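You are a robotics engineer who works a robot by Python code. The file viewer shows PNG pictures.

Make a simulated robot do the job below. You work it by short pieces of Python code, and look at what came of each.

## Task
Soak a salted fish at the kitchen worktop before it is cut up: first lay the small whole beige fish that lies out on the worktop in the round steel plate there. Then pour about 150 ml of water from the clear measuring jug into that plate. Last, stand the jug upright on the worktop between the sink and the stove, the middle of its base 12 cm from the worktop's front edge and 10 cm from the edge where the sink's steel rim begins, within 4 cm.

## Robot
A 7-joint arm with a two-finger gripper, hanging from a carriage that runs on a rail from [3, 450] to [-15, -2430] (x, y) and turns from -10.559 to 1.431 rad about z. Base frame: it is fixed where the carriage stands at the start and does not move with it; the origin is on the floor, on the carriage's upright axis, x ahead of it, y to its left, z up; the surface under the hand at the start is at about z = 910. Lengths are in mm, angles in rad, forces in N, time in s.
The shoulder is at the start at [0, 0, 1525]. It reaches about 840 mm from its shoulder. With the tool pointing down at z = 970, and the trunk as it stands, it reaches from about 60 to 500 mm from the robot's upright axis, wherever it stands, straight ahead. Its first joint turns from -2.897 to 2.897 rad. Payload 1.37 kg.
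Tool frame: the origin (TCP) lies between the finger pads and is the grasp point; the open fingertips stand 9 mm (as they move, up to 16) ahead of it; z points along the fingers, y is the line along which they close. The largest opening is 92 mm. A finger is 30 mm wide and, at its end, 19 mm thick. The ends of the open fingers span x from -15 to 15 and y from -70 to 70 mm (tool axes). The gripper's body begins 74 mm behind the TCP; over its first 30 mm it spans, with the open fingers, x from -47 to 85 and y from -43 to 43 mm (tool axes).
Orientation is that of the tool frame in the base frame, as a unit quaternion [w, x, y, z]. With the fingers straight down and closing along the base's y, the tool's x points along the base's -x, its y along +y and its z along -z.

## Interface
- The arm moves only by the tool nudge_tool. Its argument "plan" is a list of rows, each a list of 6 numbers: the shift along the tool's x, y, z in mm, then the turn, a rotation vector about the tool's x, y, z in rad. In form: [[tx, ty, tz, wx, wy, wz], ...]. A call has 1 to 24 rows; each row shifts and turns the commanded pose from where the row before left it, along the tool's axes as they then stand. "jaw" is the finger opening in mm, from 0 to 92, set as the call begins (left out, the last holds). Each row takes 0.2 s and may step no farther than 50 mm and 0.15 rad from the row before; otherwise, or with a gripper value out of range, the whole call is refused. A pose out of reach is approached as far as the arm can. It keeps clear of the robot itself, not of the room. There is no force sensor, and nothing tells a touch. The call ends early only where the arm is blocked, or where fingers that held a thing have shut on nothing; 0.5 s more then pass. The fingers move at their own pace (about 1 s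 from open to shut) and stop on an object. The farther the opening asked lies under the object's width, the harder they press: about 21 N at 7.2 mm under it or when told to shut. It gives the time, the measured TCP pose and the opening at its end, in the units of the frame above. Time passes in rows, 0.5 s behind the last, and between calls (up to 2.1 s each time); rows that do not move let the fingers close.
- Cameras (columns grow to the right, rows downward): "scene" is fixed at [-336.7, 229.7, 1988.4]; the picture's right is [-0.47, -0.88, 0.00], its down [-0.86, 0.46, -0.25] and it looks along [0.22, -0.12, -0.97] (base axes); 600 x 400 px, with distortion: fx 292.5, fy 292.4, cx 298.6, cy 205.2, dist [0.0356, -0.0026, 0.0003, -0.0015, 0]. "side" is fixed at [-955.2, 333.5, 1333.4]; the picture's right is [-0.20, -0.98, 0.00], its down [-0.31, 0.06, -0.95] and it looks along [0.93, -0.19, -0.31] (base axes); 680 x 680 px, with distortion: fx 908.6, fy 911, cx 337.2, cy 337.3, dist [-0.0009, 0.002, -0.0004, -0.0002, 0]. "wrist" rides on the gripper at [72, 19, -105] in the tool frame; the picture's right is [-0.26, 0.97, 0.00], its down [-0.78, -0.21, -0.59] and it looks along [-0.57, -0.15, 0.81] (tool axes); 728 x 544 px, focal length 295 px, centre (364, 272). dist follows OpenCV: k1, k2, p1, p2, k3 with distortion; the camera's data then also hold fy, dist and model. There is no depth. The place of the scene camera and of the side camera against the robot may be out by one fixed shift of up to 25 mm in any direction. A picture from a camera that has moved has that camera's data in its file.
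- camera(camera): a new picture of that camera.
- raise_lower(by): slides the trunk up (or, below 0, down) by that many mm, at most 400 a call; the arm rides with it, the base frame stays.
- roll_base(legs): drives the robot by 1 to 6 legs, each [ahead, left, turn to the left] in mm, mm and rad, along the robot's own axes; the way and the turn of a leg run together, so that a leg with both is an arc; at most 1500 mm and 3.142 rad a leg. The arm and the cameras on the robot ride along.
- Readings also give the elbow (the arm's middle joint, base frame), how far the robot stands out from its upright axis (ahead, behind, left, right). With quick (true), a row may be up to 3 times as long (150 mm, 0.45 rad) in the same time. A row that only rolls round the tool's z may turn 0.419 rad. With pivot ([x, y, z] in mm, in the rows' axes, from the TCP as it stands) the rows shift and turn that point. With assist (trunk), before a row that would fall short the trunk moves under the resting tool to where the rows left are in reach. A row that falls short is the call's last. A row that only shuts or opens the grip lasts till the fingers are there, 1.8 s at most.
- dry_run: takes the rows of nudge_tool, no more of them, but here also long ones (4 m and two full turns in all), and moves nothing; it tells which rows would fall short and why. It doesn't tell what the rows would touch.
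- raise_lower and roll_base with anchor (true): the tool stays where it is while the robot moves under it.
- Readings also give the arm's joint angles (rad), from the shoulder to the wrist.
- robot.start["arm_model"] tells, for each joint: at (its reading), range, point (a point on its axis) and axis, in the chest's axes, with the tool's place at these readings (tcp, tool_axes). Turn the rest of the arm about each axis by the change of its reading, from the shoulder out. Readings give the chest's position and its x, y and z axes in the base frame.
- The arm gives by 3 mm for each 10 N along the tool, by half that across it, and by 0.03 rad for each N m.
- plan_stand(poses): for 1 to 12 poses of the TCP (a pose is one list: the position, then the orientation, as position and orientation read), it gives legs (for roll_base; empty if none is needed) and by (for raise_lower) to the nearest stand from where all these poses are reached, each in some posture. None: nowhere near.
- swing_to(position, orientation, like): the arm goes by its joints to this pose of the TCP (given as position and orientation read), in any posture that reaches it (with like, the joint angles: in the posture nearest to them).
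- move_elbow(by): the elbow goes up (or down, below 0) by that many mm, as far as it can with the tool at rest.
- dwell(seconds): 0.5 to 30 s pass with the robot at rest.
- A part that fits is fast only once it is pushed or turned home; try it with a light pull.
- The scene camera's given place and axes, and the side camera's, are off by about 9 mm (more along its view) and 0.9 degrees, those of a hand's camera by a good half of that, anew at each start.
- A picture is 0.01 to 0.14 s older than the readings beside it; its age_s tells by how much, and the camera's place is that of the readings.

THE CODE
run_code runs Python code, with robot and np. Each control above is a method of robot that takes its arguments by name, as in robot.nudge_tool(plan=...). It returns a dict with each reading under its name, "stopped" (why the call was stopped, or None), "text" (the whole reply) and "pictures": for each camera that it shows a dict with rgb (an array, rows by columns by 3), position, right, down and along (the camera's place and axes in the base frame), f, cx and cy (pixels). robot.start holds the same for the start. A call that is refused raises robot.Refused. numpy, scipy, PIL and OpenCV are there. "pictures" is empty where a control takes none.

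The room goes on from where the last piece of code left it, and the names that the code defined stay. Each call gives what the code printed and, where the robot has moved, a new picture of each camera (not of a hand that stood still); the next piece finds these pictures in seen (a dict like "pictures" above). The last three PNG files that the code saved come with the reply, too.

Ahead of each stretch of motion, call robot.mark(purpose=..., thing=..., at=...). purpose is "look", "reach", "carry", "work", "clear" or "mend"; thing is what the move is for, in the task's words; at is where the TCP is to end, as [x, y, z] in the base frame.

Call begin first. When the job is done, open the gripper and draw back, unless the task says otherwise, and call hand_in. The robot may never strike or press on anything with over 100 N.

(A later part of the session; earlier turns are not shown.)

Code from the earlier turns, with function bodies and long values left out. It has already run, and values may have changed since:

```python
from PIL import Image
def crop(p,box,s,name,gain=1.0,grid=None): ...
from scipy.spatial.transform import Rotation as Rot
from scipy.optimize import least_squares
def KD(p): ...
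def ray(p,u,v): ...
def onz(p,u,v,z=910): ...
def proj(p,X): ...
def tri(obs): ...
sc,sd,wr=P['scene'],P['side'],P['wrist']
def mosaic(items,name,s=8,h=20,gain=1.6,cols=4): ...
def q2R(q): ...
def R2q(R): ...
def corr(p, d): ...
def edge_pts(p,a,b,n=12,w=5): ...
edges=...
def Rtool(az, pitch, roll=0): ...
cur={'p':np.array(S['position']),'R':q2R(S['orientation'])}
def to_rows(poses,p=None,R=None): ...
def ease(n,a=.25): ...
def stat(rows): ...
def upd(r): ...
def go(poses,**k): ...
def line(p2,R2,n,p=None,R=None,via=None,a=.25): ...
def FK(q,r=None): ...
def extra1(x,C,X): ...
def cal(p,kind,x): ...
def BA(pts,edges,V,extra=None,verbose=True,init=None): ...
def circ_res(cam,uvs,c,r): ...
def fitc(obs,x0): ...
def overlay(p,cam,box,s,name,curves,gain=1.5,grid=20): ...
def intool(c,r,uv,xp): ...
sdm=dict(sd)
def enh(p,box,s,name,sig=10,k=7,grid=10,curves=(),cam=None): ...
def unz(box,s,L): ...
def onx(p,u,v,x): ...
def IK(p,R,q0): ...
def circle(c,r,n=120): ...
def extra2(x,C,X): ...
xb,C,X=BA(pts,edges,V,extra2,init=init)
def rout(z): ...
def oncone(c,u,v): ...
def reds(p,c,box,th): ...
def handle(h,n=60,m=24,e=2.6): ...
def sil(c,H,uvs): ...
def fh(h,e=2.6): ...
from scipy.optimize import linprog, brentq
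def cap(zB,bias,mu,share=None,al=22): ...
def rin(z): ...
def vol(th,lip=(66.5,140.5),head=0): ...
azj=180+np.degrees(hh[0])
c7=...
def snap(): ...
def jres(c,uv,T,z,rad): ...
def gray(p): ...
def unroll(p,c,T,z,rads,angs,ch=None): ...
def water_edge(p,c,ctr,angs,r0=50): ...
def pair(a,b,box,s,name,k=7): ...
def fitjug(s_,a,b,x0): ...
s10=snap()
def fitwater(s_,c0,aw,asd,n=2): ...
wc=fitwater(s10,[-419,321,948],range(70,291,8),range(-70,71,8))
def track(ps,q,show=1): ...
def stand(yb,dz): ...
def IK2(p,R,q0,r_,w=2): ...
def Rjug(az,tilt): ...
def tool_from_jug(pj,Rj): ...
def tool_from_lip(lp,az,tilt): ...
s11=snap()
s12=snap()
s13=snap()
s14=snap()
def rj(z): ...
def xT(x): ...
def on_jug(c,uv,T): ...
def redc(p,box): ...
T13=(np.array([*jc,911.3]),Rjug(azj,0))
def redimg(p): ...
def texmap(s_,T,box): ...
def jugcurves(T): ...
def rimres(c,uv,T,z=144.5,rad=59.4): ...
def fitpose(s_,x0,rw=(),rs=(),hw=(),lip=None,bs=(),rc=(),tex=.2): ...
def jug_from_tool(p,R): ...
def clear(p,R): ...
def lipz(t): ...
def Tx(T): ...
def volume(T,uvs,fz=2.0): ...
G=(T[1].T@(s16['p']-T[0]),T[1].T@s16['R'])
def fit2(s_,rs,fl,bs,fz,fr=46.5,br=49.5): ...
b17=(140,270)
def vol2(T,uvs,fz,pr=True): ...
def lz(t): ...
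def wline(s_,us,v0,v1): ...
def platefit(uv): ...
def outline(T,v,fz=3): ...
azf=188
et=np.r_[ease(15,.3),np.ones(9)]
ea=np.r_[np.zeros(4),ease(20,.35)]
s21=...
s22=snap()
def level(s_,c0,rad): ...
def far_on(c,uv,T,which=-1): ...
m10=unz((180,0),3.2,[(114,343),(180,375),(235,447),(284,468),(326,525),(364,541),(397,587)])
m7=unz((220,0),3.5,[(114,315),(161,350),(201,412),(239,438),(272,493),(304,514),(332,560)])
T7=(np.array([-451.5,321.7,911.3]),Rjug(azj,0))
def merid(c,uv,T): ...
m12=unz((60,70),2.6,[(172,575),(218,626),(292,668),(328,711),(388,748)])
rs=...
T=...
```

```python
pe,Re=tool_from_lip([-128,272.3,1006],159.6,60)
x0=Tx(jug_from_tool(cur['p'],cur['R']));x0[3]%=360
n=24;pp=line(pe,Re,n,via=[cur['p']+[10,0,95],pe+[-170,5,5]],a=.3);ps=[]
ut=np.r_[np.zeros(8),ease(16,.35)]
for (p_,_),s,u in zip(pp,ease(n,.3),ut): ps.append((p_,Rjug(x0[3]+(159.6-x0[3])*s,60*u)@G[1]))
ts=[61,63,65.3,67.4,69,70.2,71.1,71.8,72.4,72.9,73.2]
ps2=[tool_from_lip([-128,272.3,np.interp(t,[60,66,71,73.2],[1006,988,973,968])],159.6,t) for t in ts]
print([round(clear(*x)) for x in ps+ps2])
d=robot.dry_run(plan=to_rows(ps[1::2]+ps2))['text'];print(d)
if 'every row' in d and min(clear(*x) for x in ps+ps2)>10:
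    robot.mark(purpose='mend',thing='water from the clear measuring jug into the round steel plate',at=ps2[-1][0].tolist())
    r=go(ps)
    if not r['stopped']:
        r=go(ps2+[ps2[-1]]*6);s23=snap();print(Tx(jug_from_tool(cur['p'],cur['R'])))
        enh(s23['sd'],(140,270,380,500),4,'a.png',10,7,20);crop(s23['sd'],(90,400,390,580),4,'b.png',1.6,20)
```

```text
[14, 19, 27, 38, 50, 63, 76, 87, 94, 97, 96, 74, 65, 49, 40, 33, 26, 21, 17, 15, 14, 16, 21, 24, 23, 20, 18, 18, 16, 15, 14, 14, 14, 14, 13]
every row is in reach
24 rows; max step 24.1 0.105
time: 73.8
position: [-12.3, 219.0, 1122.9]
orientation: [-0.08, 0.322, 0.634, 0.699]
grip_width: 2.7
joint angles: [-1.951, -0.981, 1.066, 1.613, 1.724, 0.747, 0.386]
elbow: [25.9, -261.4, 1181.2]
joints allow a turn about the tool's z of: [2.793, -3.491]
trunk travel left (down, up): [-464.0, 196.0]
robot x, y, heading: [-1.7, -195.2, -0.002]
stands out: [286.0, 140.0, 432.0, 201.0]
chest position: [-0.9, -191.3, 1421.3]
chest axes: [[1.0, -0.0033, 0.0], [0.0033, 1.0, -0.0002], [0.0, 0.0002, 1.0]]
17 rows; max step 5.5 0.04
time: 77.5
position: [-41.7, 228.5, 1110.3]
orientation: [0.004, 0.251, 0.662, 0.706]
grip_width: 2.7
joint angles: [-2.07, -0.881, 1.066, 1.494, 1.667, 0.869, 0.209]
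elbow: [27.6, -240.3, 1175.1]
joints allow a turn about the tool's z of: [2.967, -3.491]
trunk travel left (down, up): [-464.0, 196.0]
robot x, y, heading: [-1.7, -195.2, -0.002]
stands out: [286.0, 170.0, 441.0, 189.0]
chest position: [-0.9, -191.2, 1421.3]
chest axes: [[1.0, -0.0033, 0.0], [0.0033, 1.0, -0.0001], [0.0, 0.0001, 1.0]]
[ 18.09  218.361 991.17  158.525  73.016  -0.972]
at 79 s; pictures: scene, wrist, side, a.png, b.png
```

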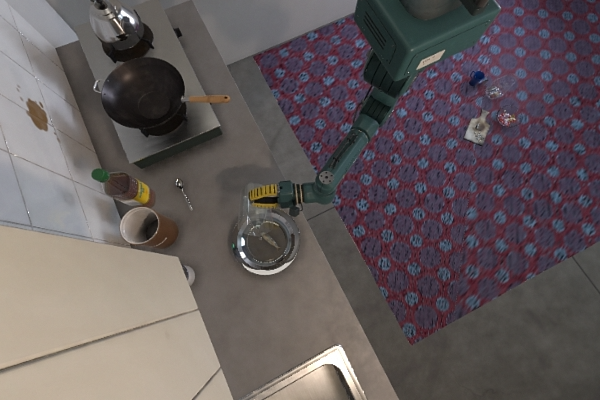

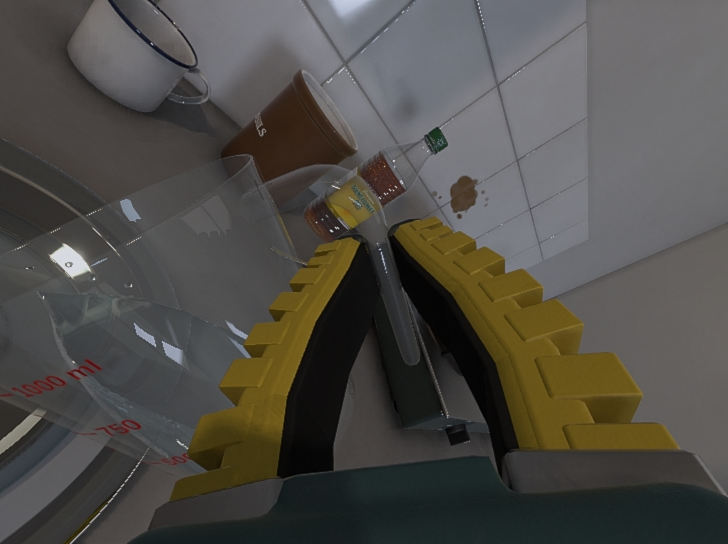

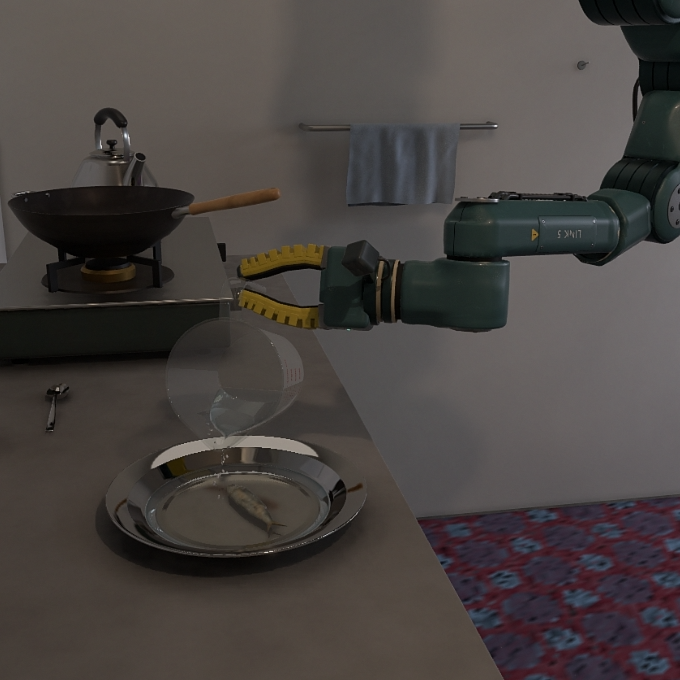

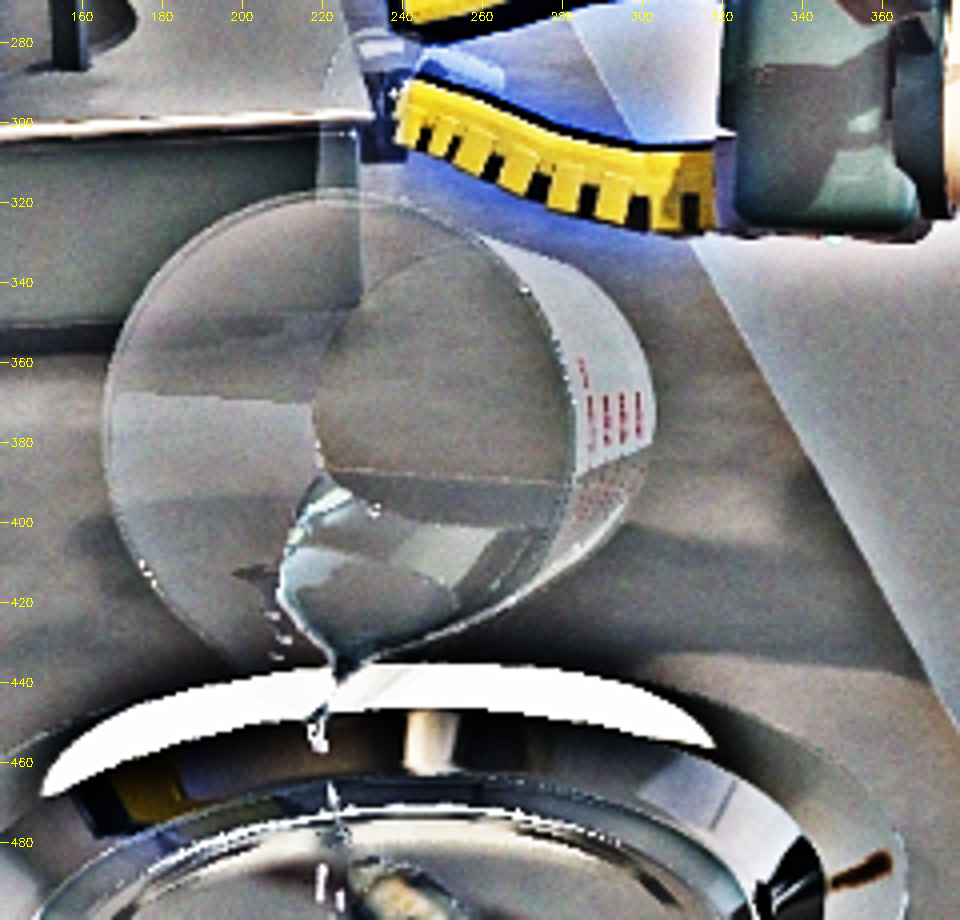

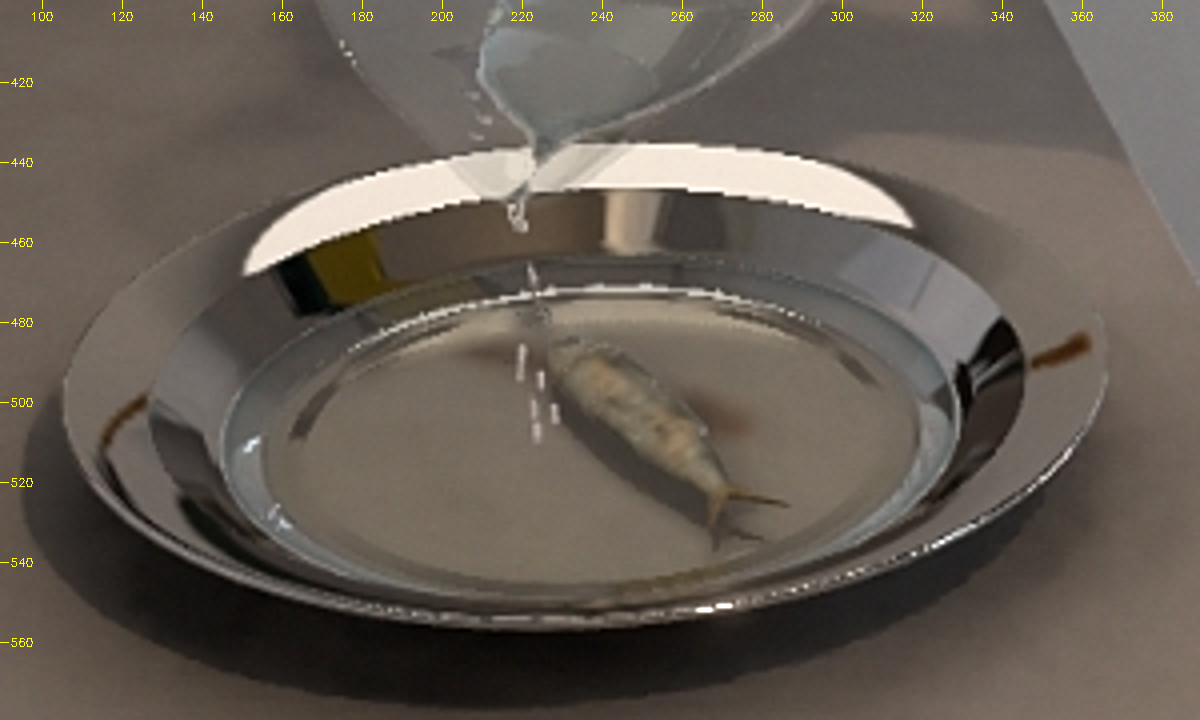

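```python
s24=snap()
D23=(unz(b17,4,[(102,440),(110,365),(142,285),(195,228),(265,195),(340,186),(420,202),(480,235),(115,520),(146,580),(185,626)]),unz(b17,4,[(312,410),(324,355),(365,297),(410,266),(460,250)]),unz(b17,4,[(654,385),(655,430),(641,480),(603,535),(566,566),(626,312),(590,277)]))
x23,c_=fit2(s23,*D23,3,47,50);print(x23,c_)
for s_ in(s23,s24):
    wl=wline(s_,[242,250,260,270],383,396);print(np.array(wl)[:,1],vol2(xT(x23),wl,3))
T=xT(x23);cv=[(outline(T,60),(255,0,0)),(outline(T,75),(0,255,0)),(outline(T,90),(255,255,0))]
overlay(s24['sd'],C['sd'],(190,365,310,455),9,'a.png',cv,1.9,10)
overlay(s24['w'],s24['c'],(0,240,260,480),4,'b.png',cv,1.9,20)
```

```text
[ 14.928 216.041 993.929 158.488  71.953  -0.153] 16.115746699948478
[388.2  388.95 389.55 390.05] (np.float64(89.8), np.float64(4.0))
[390.55 389.95 390.15 391.1 ] (np.float64(79.2), np.float64(2.6))
at 82 s; pictures: a.png, b.png
```

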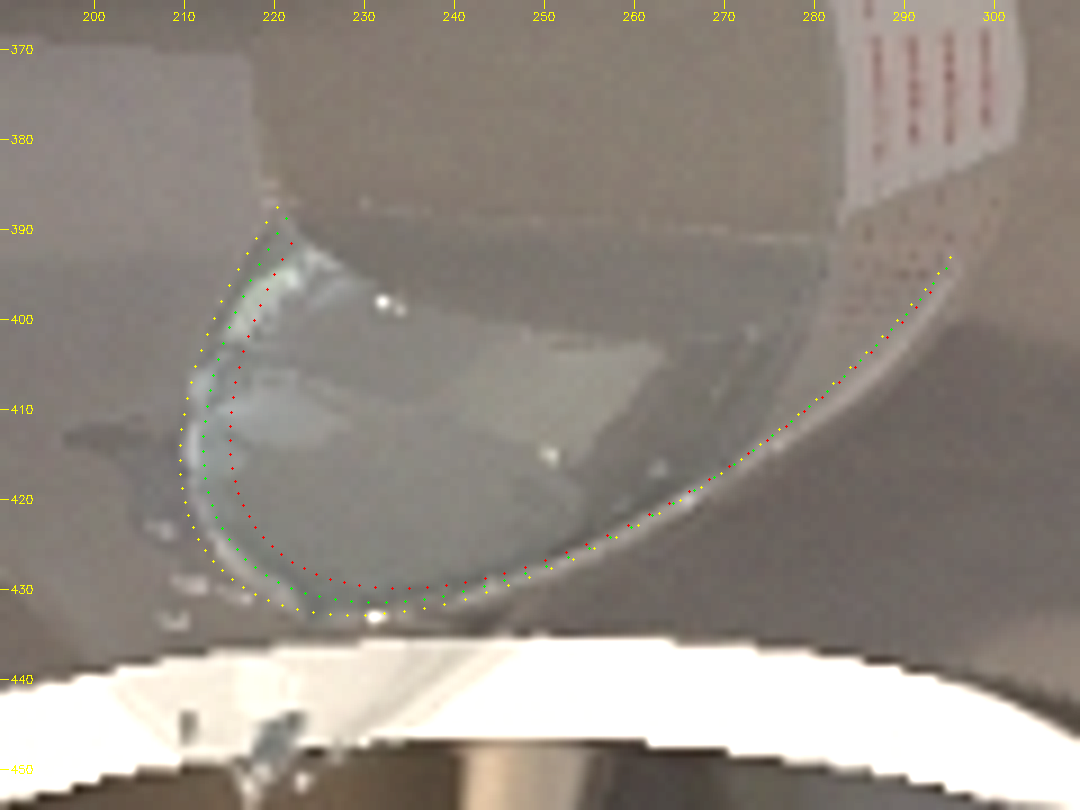

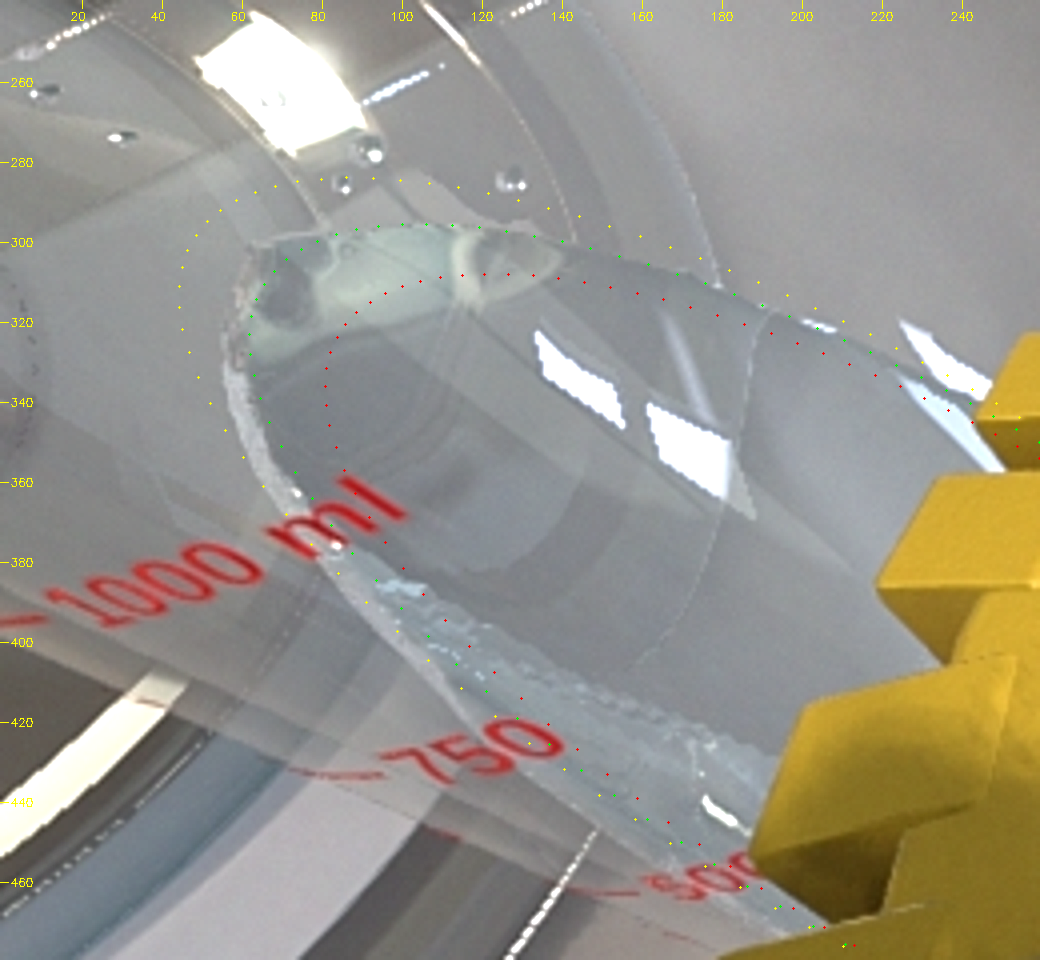

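```python
tgt=np.array([-475.5,212,911.3])
pf,Rf_=tool_from_jug(tgt,Rjug(azf,0));pf[2]=1004.
x0=Tx(jug_from_tool(cur['p'],cur['R']));n=24
ph_=pf+[0,0,9]
pp=[cur['p']+[0,0,z] for z in(1,3.5,7,11)];pp+=[p_ for p_,_ in line(ph_,Rf_,20,pp[-1],cur['R'],via=[pp[-1]+[-5,0,22],ph_+[20,0,110]],a=.35)]
ps=[(pp[i],xT(np.array([0,0,0,x0[3]+(azf-x0[3])*ea[i],x0[4]*(1-et[i]),x0[5]*(1-et[i])]))[1]@G[1]) for i in range(n)]
print([round(clear(*x)) for x in ps])
d=robot.dry_run(plan=to_rows(ps))['text'];print(d)
if 'every row' in d and min(clear(*x) for x in ps)>8:
    robot.mark(purpose='carry',thing='clear measuring jug',at=pf.tolist())
    r=go(ps)
    if not r['stopped']:
        Rd=Rf_@Rot.from_rotvec([0,0,-np.radians(.7)]).as_matrix()
        r=go(line(pf,Rd,4));s25=snap()
        print(level(s25,[-473,211,927],48.3))
        pair(s14['w'],s25['w'],(0,120,450,480),1.7,'a.png')
        enh(s25['sd'],(250,470,470,680),5,'b.png',10,7,10)
```

```text
[13, 13, 12, 12, 13, 19, 26, 35, 45, 56, 67, 79, 83, 81, 101, 92, 81, 68, 54, 40, 28, 18, 12, 10]
every row is in reach
24 rows; max step 29.1 0.126
time: 90.2
position: [-379.3, 212.4, 1012.7]
orientation: [0.544, -0.48, -0.525, -0.445]
grip_width: 2.7
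joint angles: [-2.669, 0.065, 0.426, 0.951, 1.494, 0.953, 1.775]
elbow: [-102.9, -138.7, 1150.1]
joints allow a turn about the tool's z of: [1.222, -5.061]
trunk travel left (down, up): [-464.0, 196.0]
robot x, y, heading: [-1.7, -195.2, -0.002]
stands out: [286.0, 412.0, 421.0, 94.0]
chest position: [-0.8, -190.9, 1424.8]
chest axes: [[1.0, -0.0033, 0.0002], [0.0033, 1.0, -0.0002], [-0.0002, 0.0002, 1.0]]
4 rows; max step 3.0 0.002
time: 91.3
position: [-376.9, 216.4, 1005.2]
orientation: [0.546, -0.48, -0.523, -0.445]
grip_width: 2.7
joint angles: [-2.665, 0.103, 0.386, 0.92, 1.463, 0.953, 1.826]
elbow: [-109.5, -135.5, 1148.5]
joints allow a turn about the tool's z of: [1.222, -5.061]
trunk travel left (down, up): [-464.0, 196.0]
robot x, y, heading: [-1.7, -195.2, -0.002]
stands out: [286.0, 411.0, 425.0, 94.0]
chest position: [-0.9, -190.8, 1424.9]
chest axes: [[1.0, -0.0033, 0.0001], [0.0033, 1.0, 0.0], [-0.0001, 0.0, 1.0]]
[-324.459  218.883 2001.148   48.3     48.3      0.   ]
at 91 s; pictures: scene, wrist, side, a.png, b.png
```

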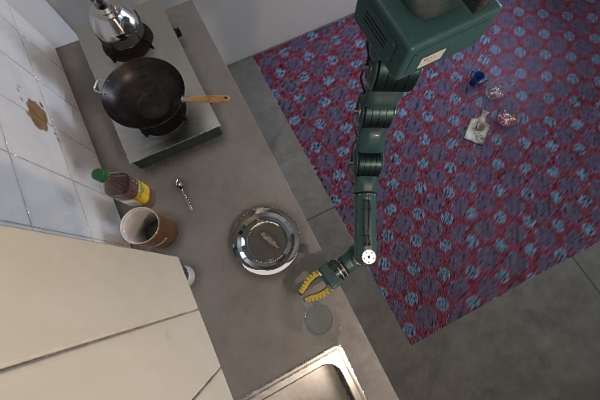

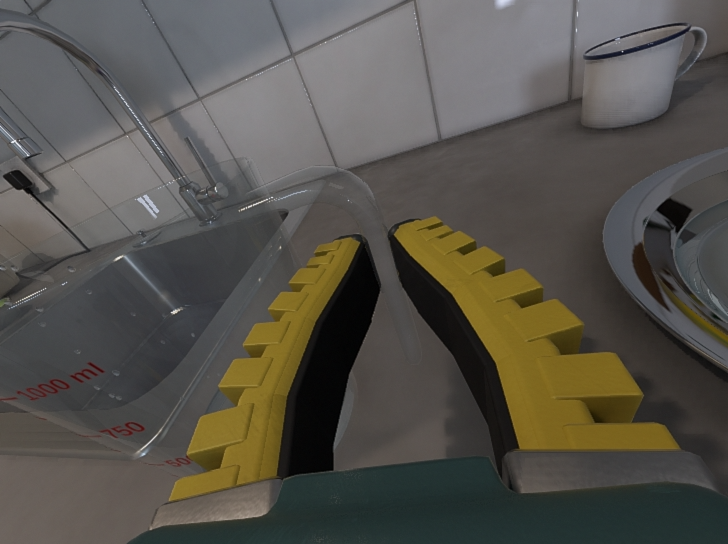

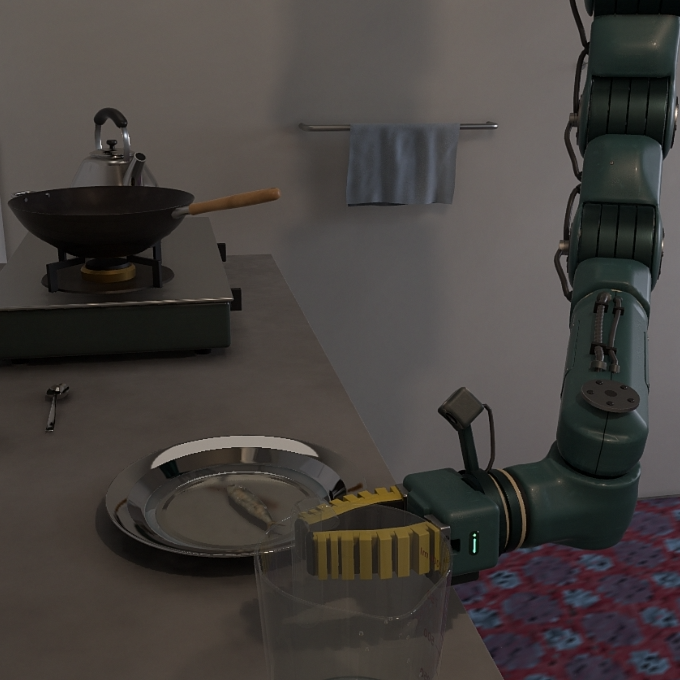

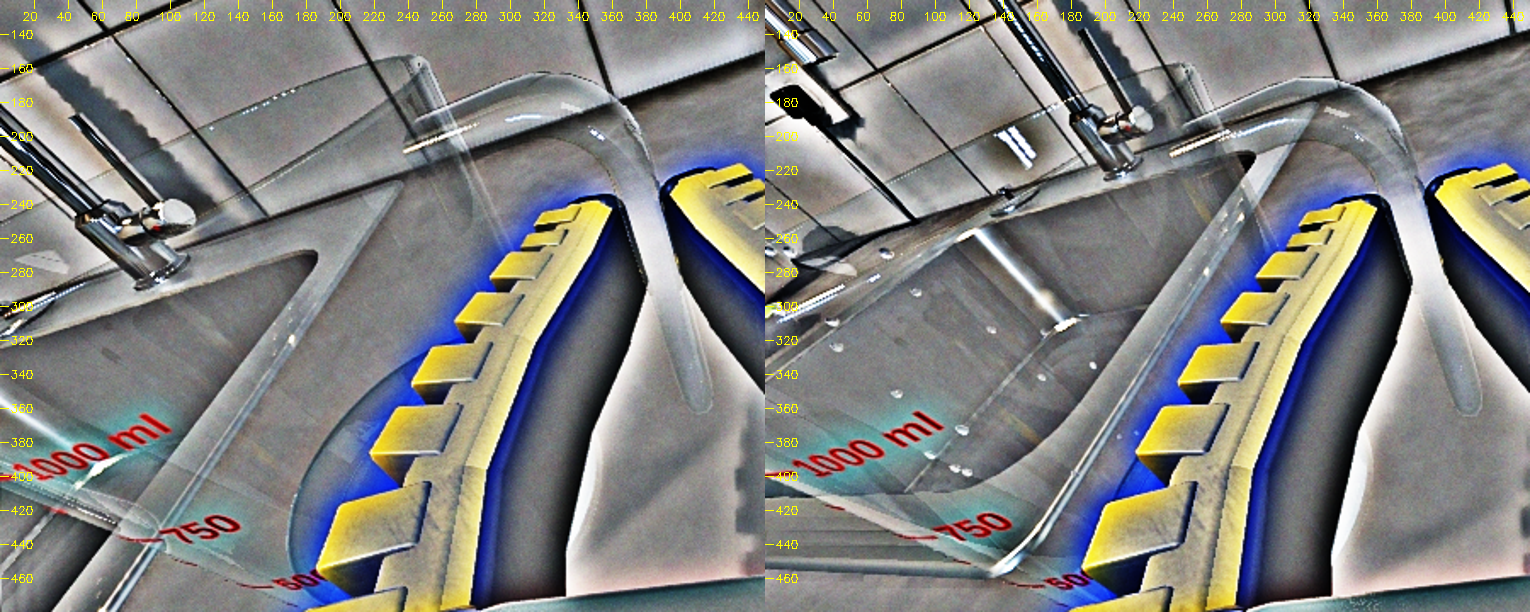

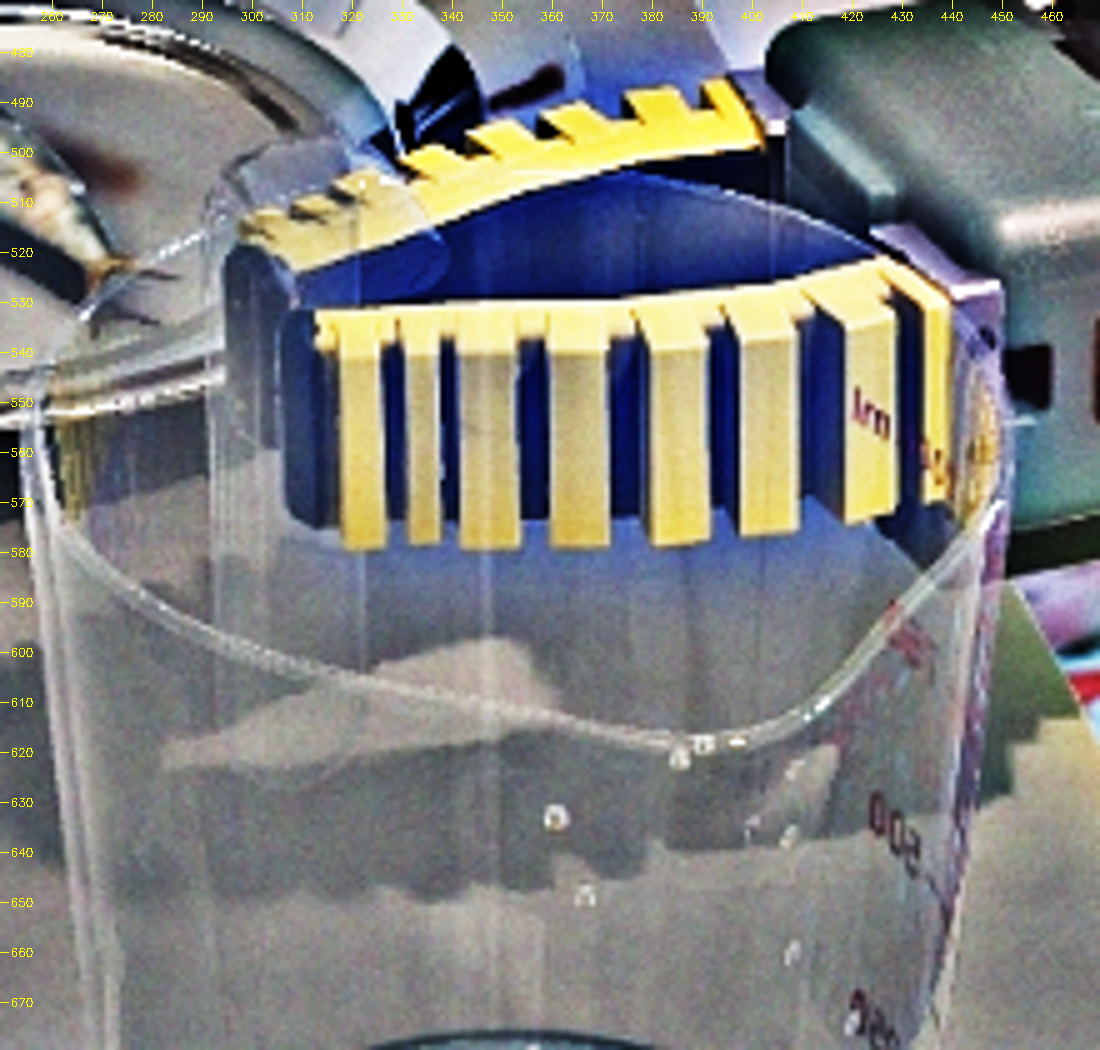

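```python
p0=cur['p'].copy();R0=cur['R'].copy()
pend=p0-62*R0[:,2]+np.array([45,0,75.])
ps=line(pend,R0,11,via=[p0-45*R0[:,2]+2*R0[:,1],p0-62*R0[:,2]+4*R0[:,1]])
print([(R0.T@(p-p0)).round().tolist() for p,_ in ps])
d=robot.dry_run(plan=to_rows(ps))['text'];print(d)
if 'every row' in d:
    robot.mark(purpose='clear',thing='clear measuring jug',at=pend.tolist())
    r=upd(robot.nudge_tool(plan=[[-1,0,0,0,0,0],[0]*6,[0]*6],jaw=27))
    if r['grip_width']>22:
        r=upd(robot.nudge_tool(plan=to_rows(ps,p0,R0)))
s26=snap()
enh(s26['sc'],(260,260,400,400),7,'a.png',8,6,10)
crop(s26['sd'],(80,410,520,680),2.8,'b.png',1.7,20)
```

```text
[[0.0, 0.0, -3.0], [0.0, 1.0, -11.0], [1.0, 2.0, -26.0], [5.0, 4.0, -41.0], [14.0, 9.0, -53.0], [26.0, 16.0, -59.0], [40.0, 22.0, -64.0], [54.0, 29.0, -66.0], [67.0, 35.0, -68.0], [75.0, 39.0, -69.0], [77.0, 40.0, -69.0]]
every row is in reach
time: 92.3
position: [-377.8, 217.8, 1003.7]
orientation: [0.544, -0.48, -0.526, -0.445]
grip_width: 28.6
joint angles: [-2.663, 0.101, 0.387, 0.918, 1.47, 0.951, 1.815]
elbow: [-107.3, -136.5, 1146.8]
joints allow a turn about the tool's z of: [1.222, -5.061]
trunk travel left (down, up): [-464.0, 196.0]
robot x, y, heading: [-1.7, -195.2, -0.002]
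stands out: [286.0, 416.0, 427.0, 94.0]
chest position: [-1.0, -190.8, 1424.8]
chest axes: [[1.0, -0.0033, 0.0], [0.0033, 1.0, 0.0], [0.0, 0.0, 1.0]]
time: 95.0
position: [-323.4, 155.4, 1081.6]
orientation: [0.543, -0.48, -0.526, -0.445]
grip_width: 28.6
joint angles: [-2.717, -0.417, 0.712, 1.4, 1.665, 1.004, 1.47]
elbow: [-17.0, -183.5, 1139.0]
joints allow a turn about the tool's z of: [1.571, -4.887]
trunk travel left (down, up): [-464.0, 196.0]
robot x, y, heading: [-1.7, -195.2, -0.002]
stands out: [286.0, 361.0, 367.0, 97.0]
chest position: [-1.0, -190.8, 1424.8]
chest axes: [[1.0, -0.0033, 0.0], [0.0033, 1.0, 0.0], [0.0, 0.0, 1.0]]
at 95 s; pictures: scene, wrist, side, a.png, b.png
```

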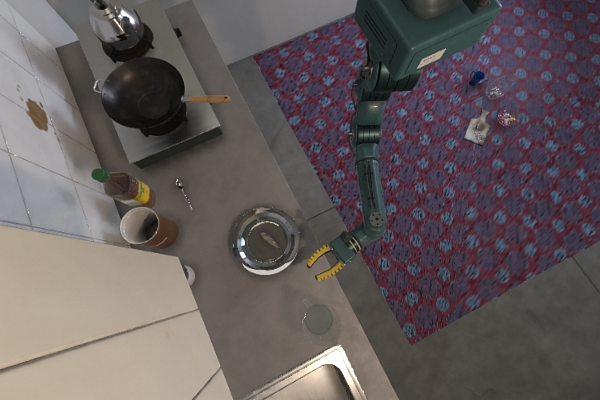

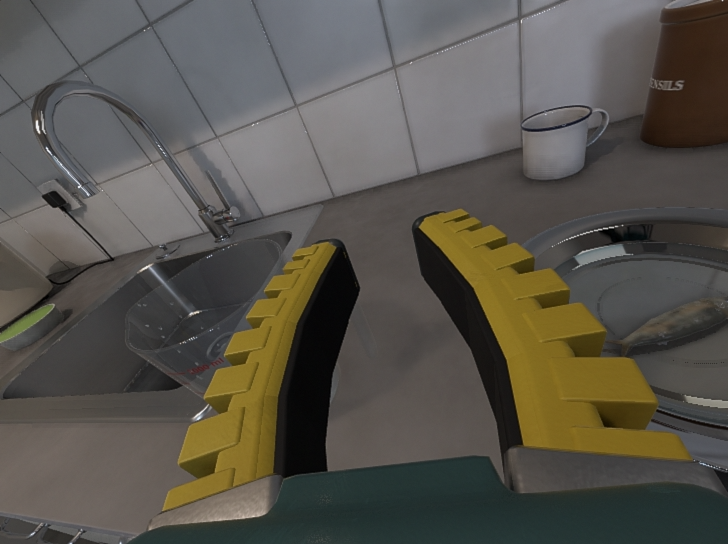

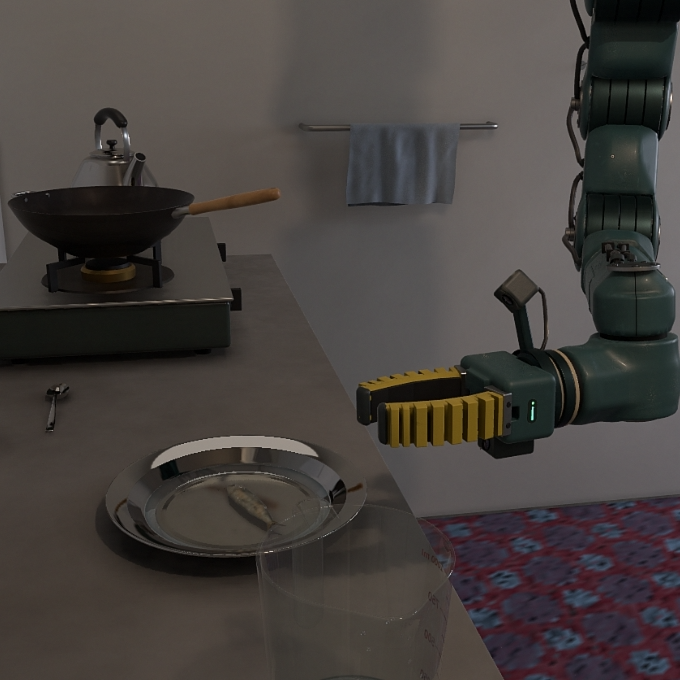

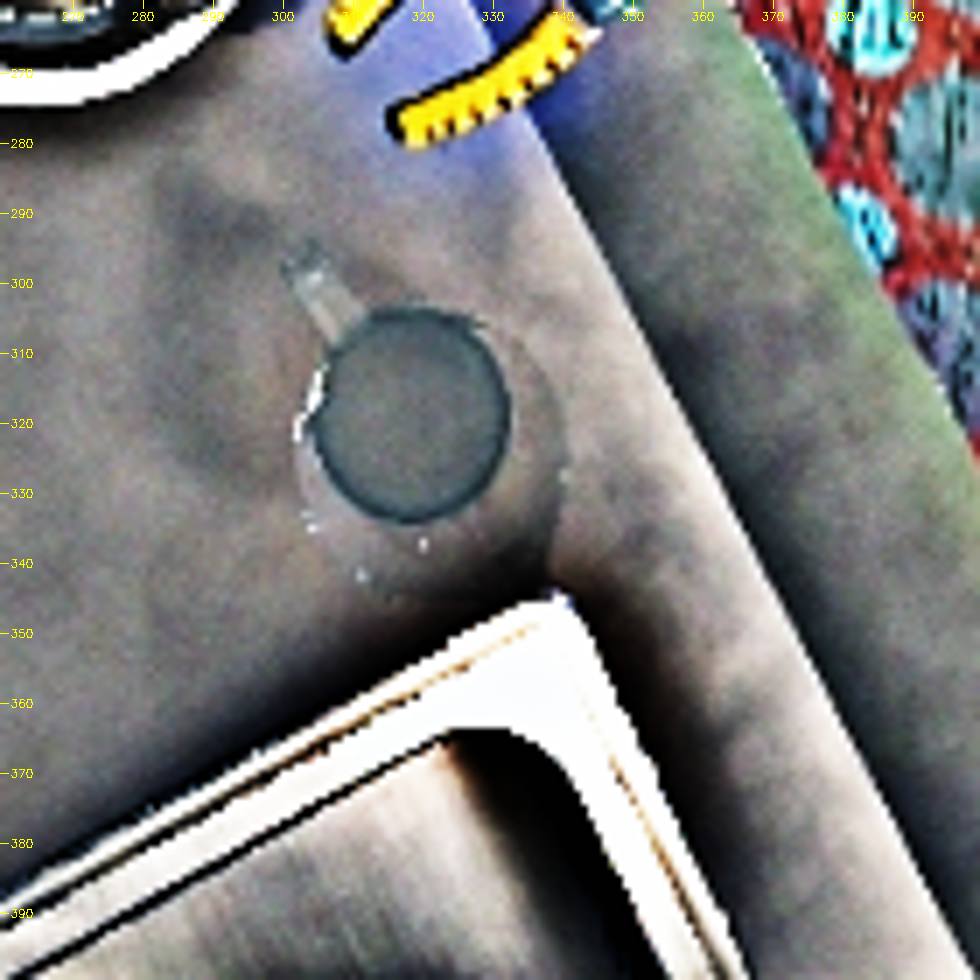

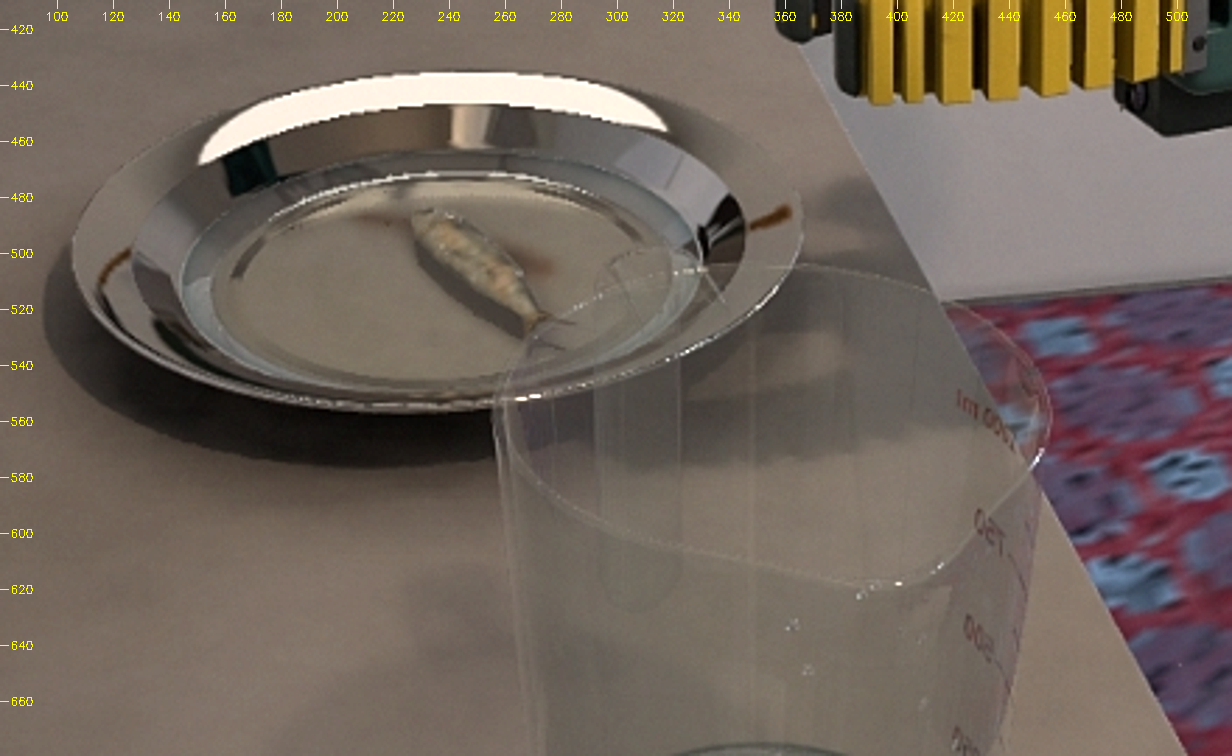

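```python
pend=cur['p']+[40,0,65]
robot.mark(purpose='clear',thing='clear measuring jug',at=pend.tolist())
r=go(line(pend,cur['R'],5),jaw=92);s27=snap()
c0=[-473,212,926]
for i in range(2):
    a=water_edge(s27['sc'],C['sc'],c0,range(60,301,10),48.3)
    s=least_squares(lambda x:circ_res(C['sc'],a,np.array([x[0],x[1],926]),x[2]),[c0[0],c0[1],48.3],loss='soft_l1',f_scale=.3);c0=[s.x[0],s.x[1],926]
ey=np.interp(-c0[0],*(np.array([onz(C['sc'],*u,911.3)[:2]*[-1,1] for u in edges['sc'][:8]]).T));sx=onz(C['sc'],330,346,911.3)[0]
print('jug',s.x,'to front edge',c0[1]-ey,'to sink rim',c0[0]-sx)
g=gray(s27['sd']);pr=g[668:680,345:360].mean(1);v=668+np.diff(pr).argmin()+.5
zl=brentq(lambda z:circ_res(C['sd'],[(352,v)],np.array([c0[0],c0[1],z]),48.3)[0],915,940);print('level',zl,'poured',(946.5-zl)*7.6)
Image.fromarray(np.hstack([sc['rgb'][:,:400],s27['sc']['rgb'][:,:400]])).resize((1400,700),Image.BICUBIC).save('a.png')
```

```text
5 rows; max step 20.1 0.0
time: 96.5
position: [-284.6, 155.3, 1143.6]
orientation: [0.543, -0.479, -0.527, -0.445]
grip_width: 91.8
joint angles: [-2.63, -0.644, 0.866, 1.635, 1.803, 0.946, 1.257]
elbow: [20.6, -201.8, 1154.9]
joints allow a turn about the tool's z of: [1.745, -4.538]
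trunk travel left (down, up): [-464.0, 196.0]
robot x, y, heading: [-1.7, -195.2, -0.002]
stands out: [286.0, 355.0, 366.0, 122.0]
chest position: [-1.0, -190.8, 1424.8]
chest axes: [[1.0, -0.0033, 0.0], [0.0033, 1.0, 0.0], [0.0, 0.0, 1.0]]
jug [-473.576  212.503   49.317] to front edge 121.55520302713067 to sink rim 96.54430933809545
level 927.8628902594184 poured 141.64203402842054
at 97 s; pictures: scene, wrist, side, a.png
```

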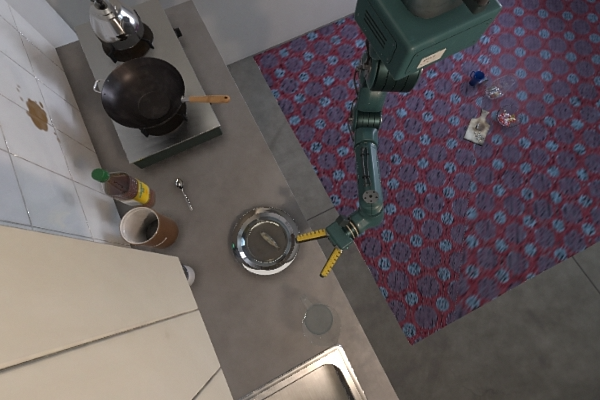

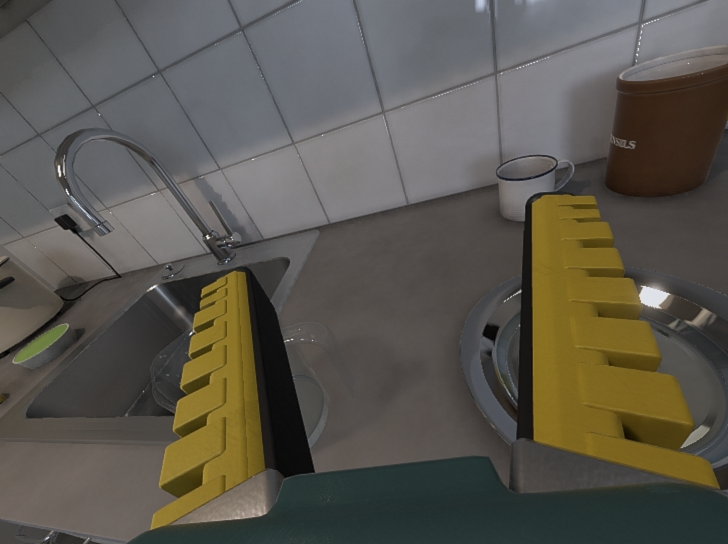

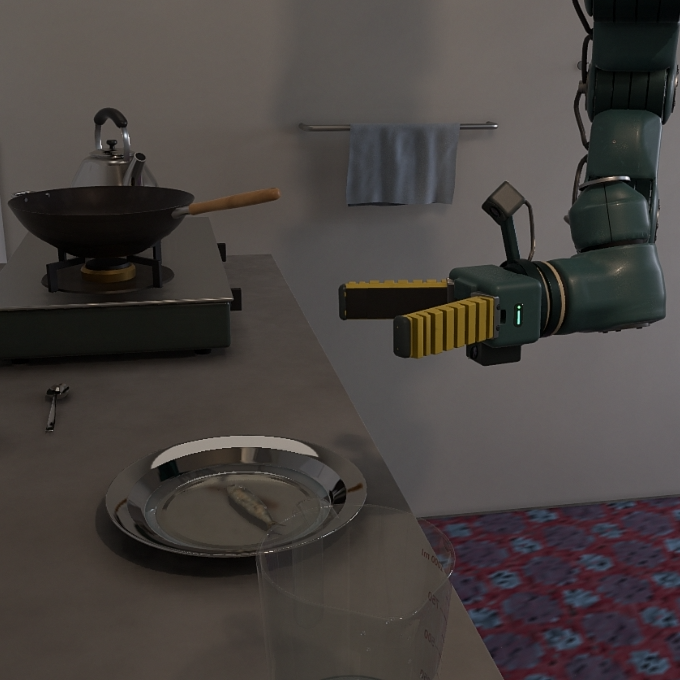

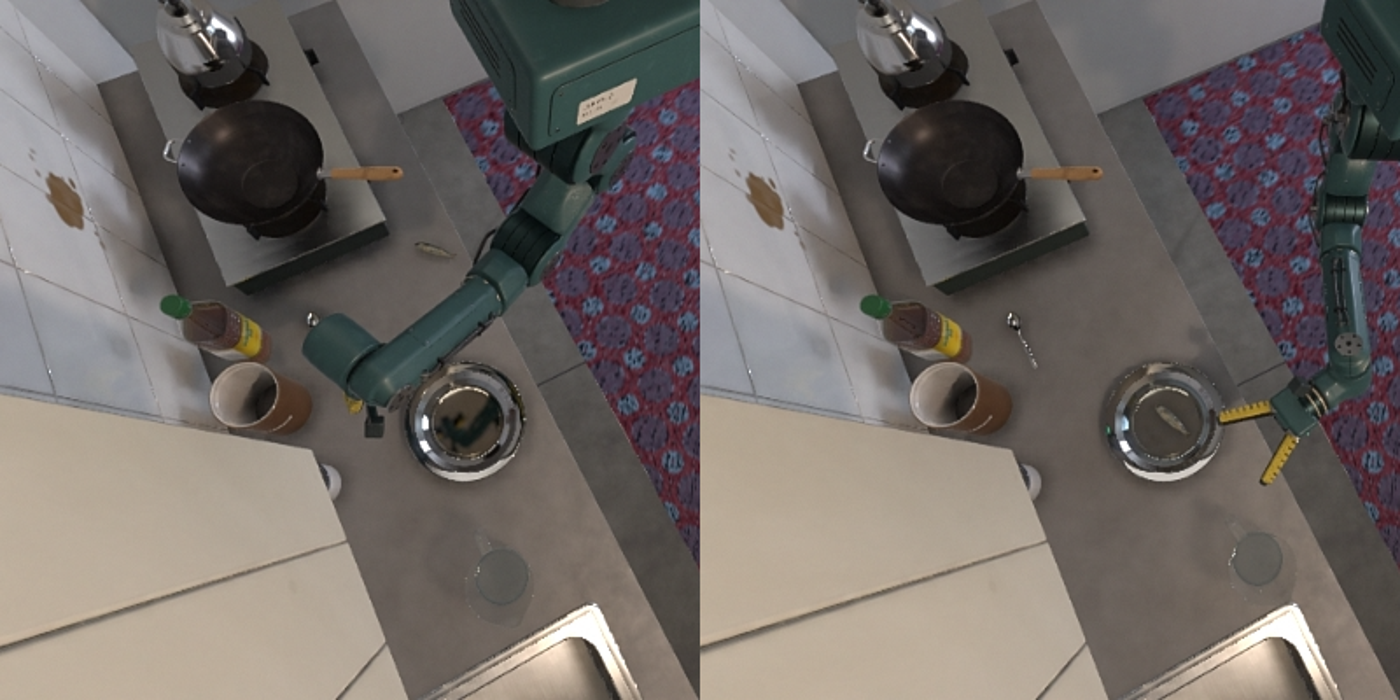

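Request:
hand_in()

```text
Handed in.
```

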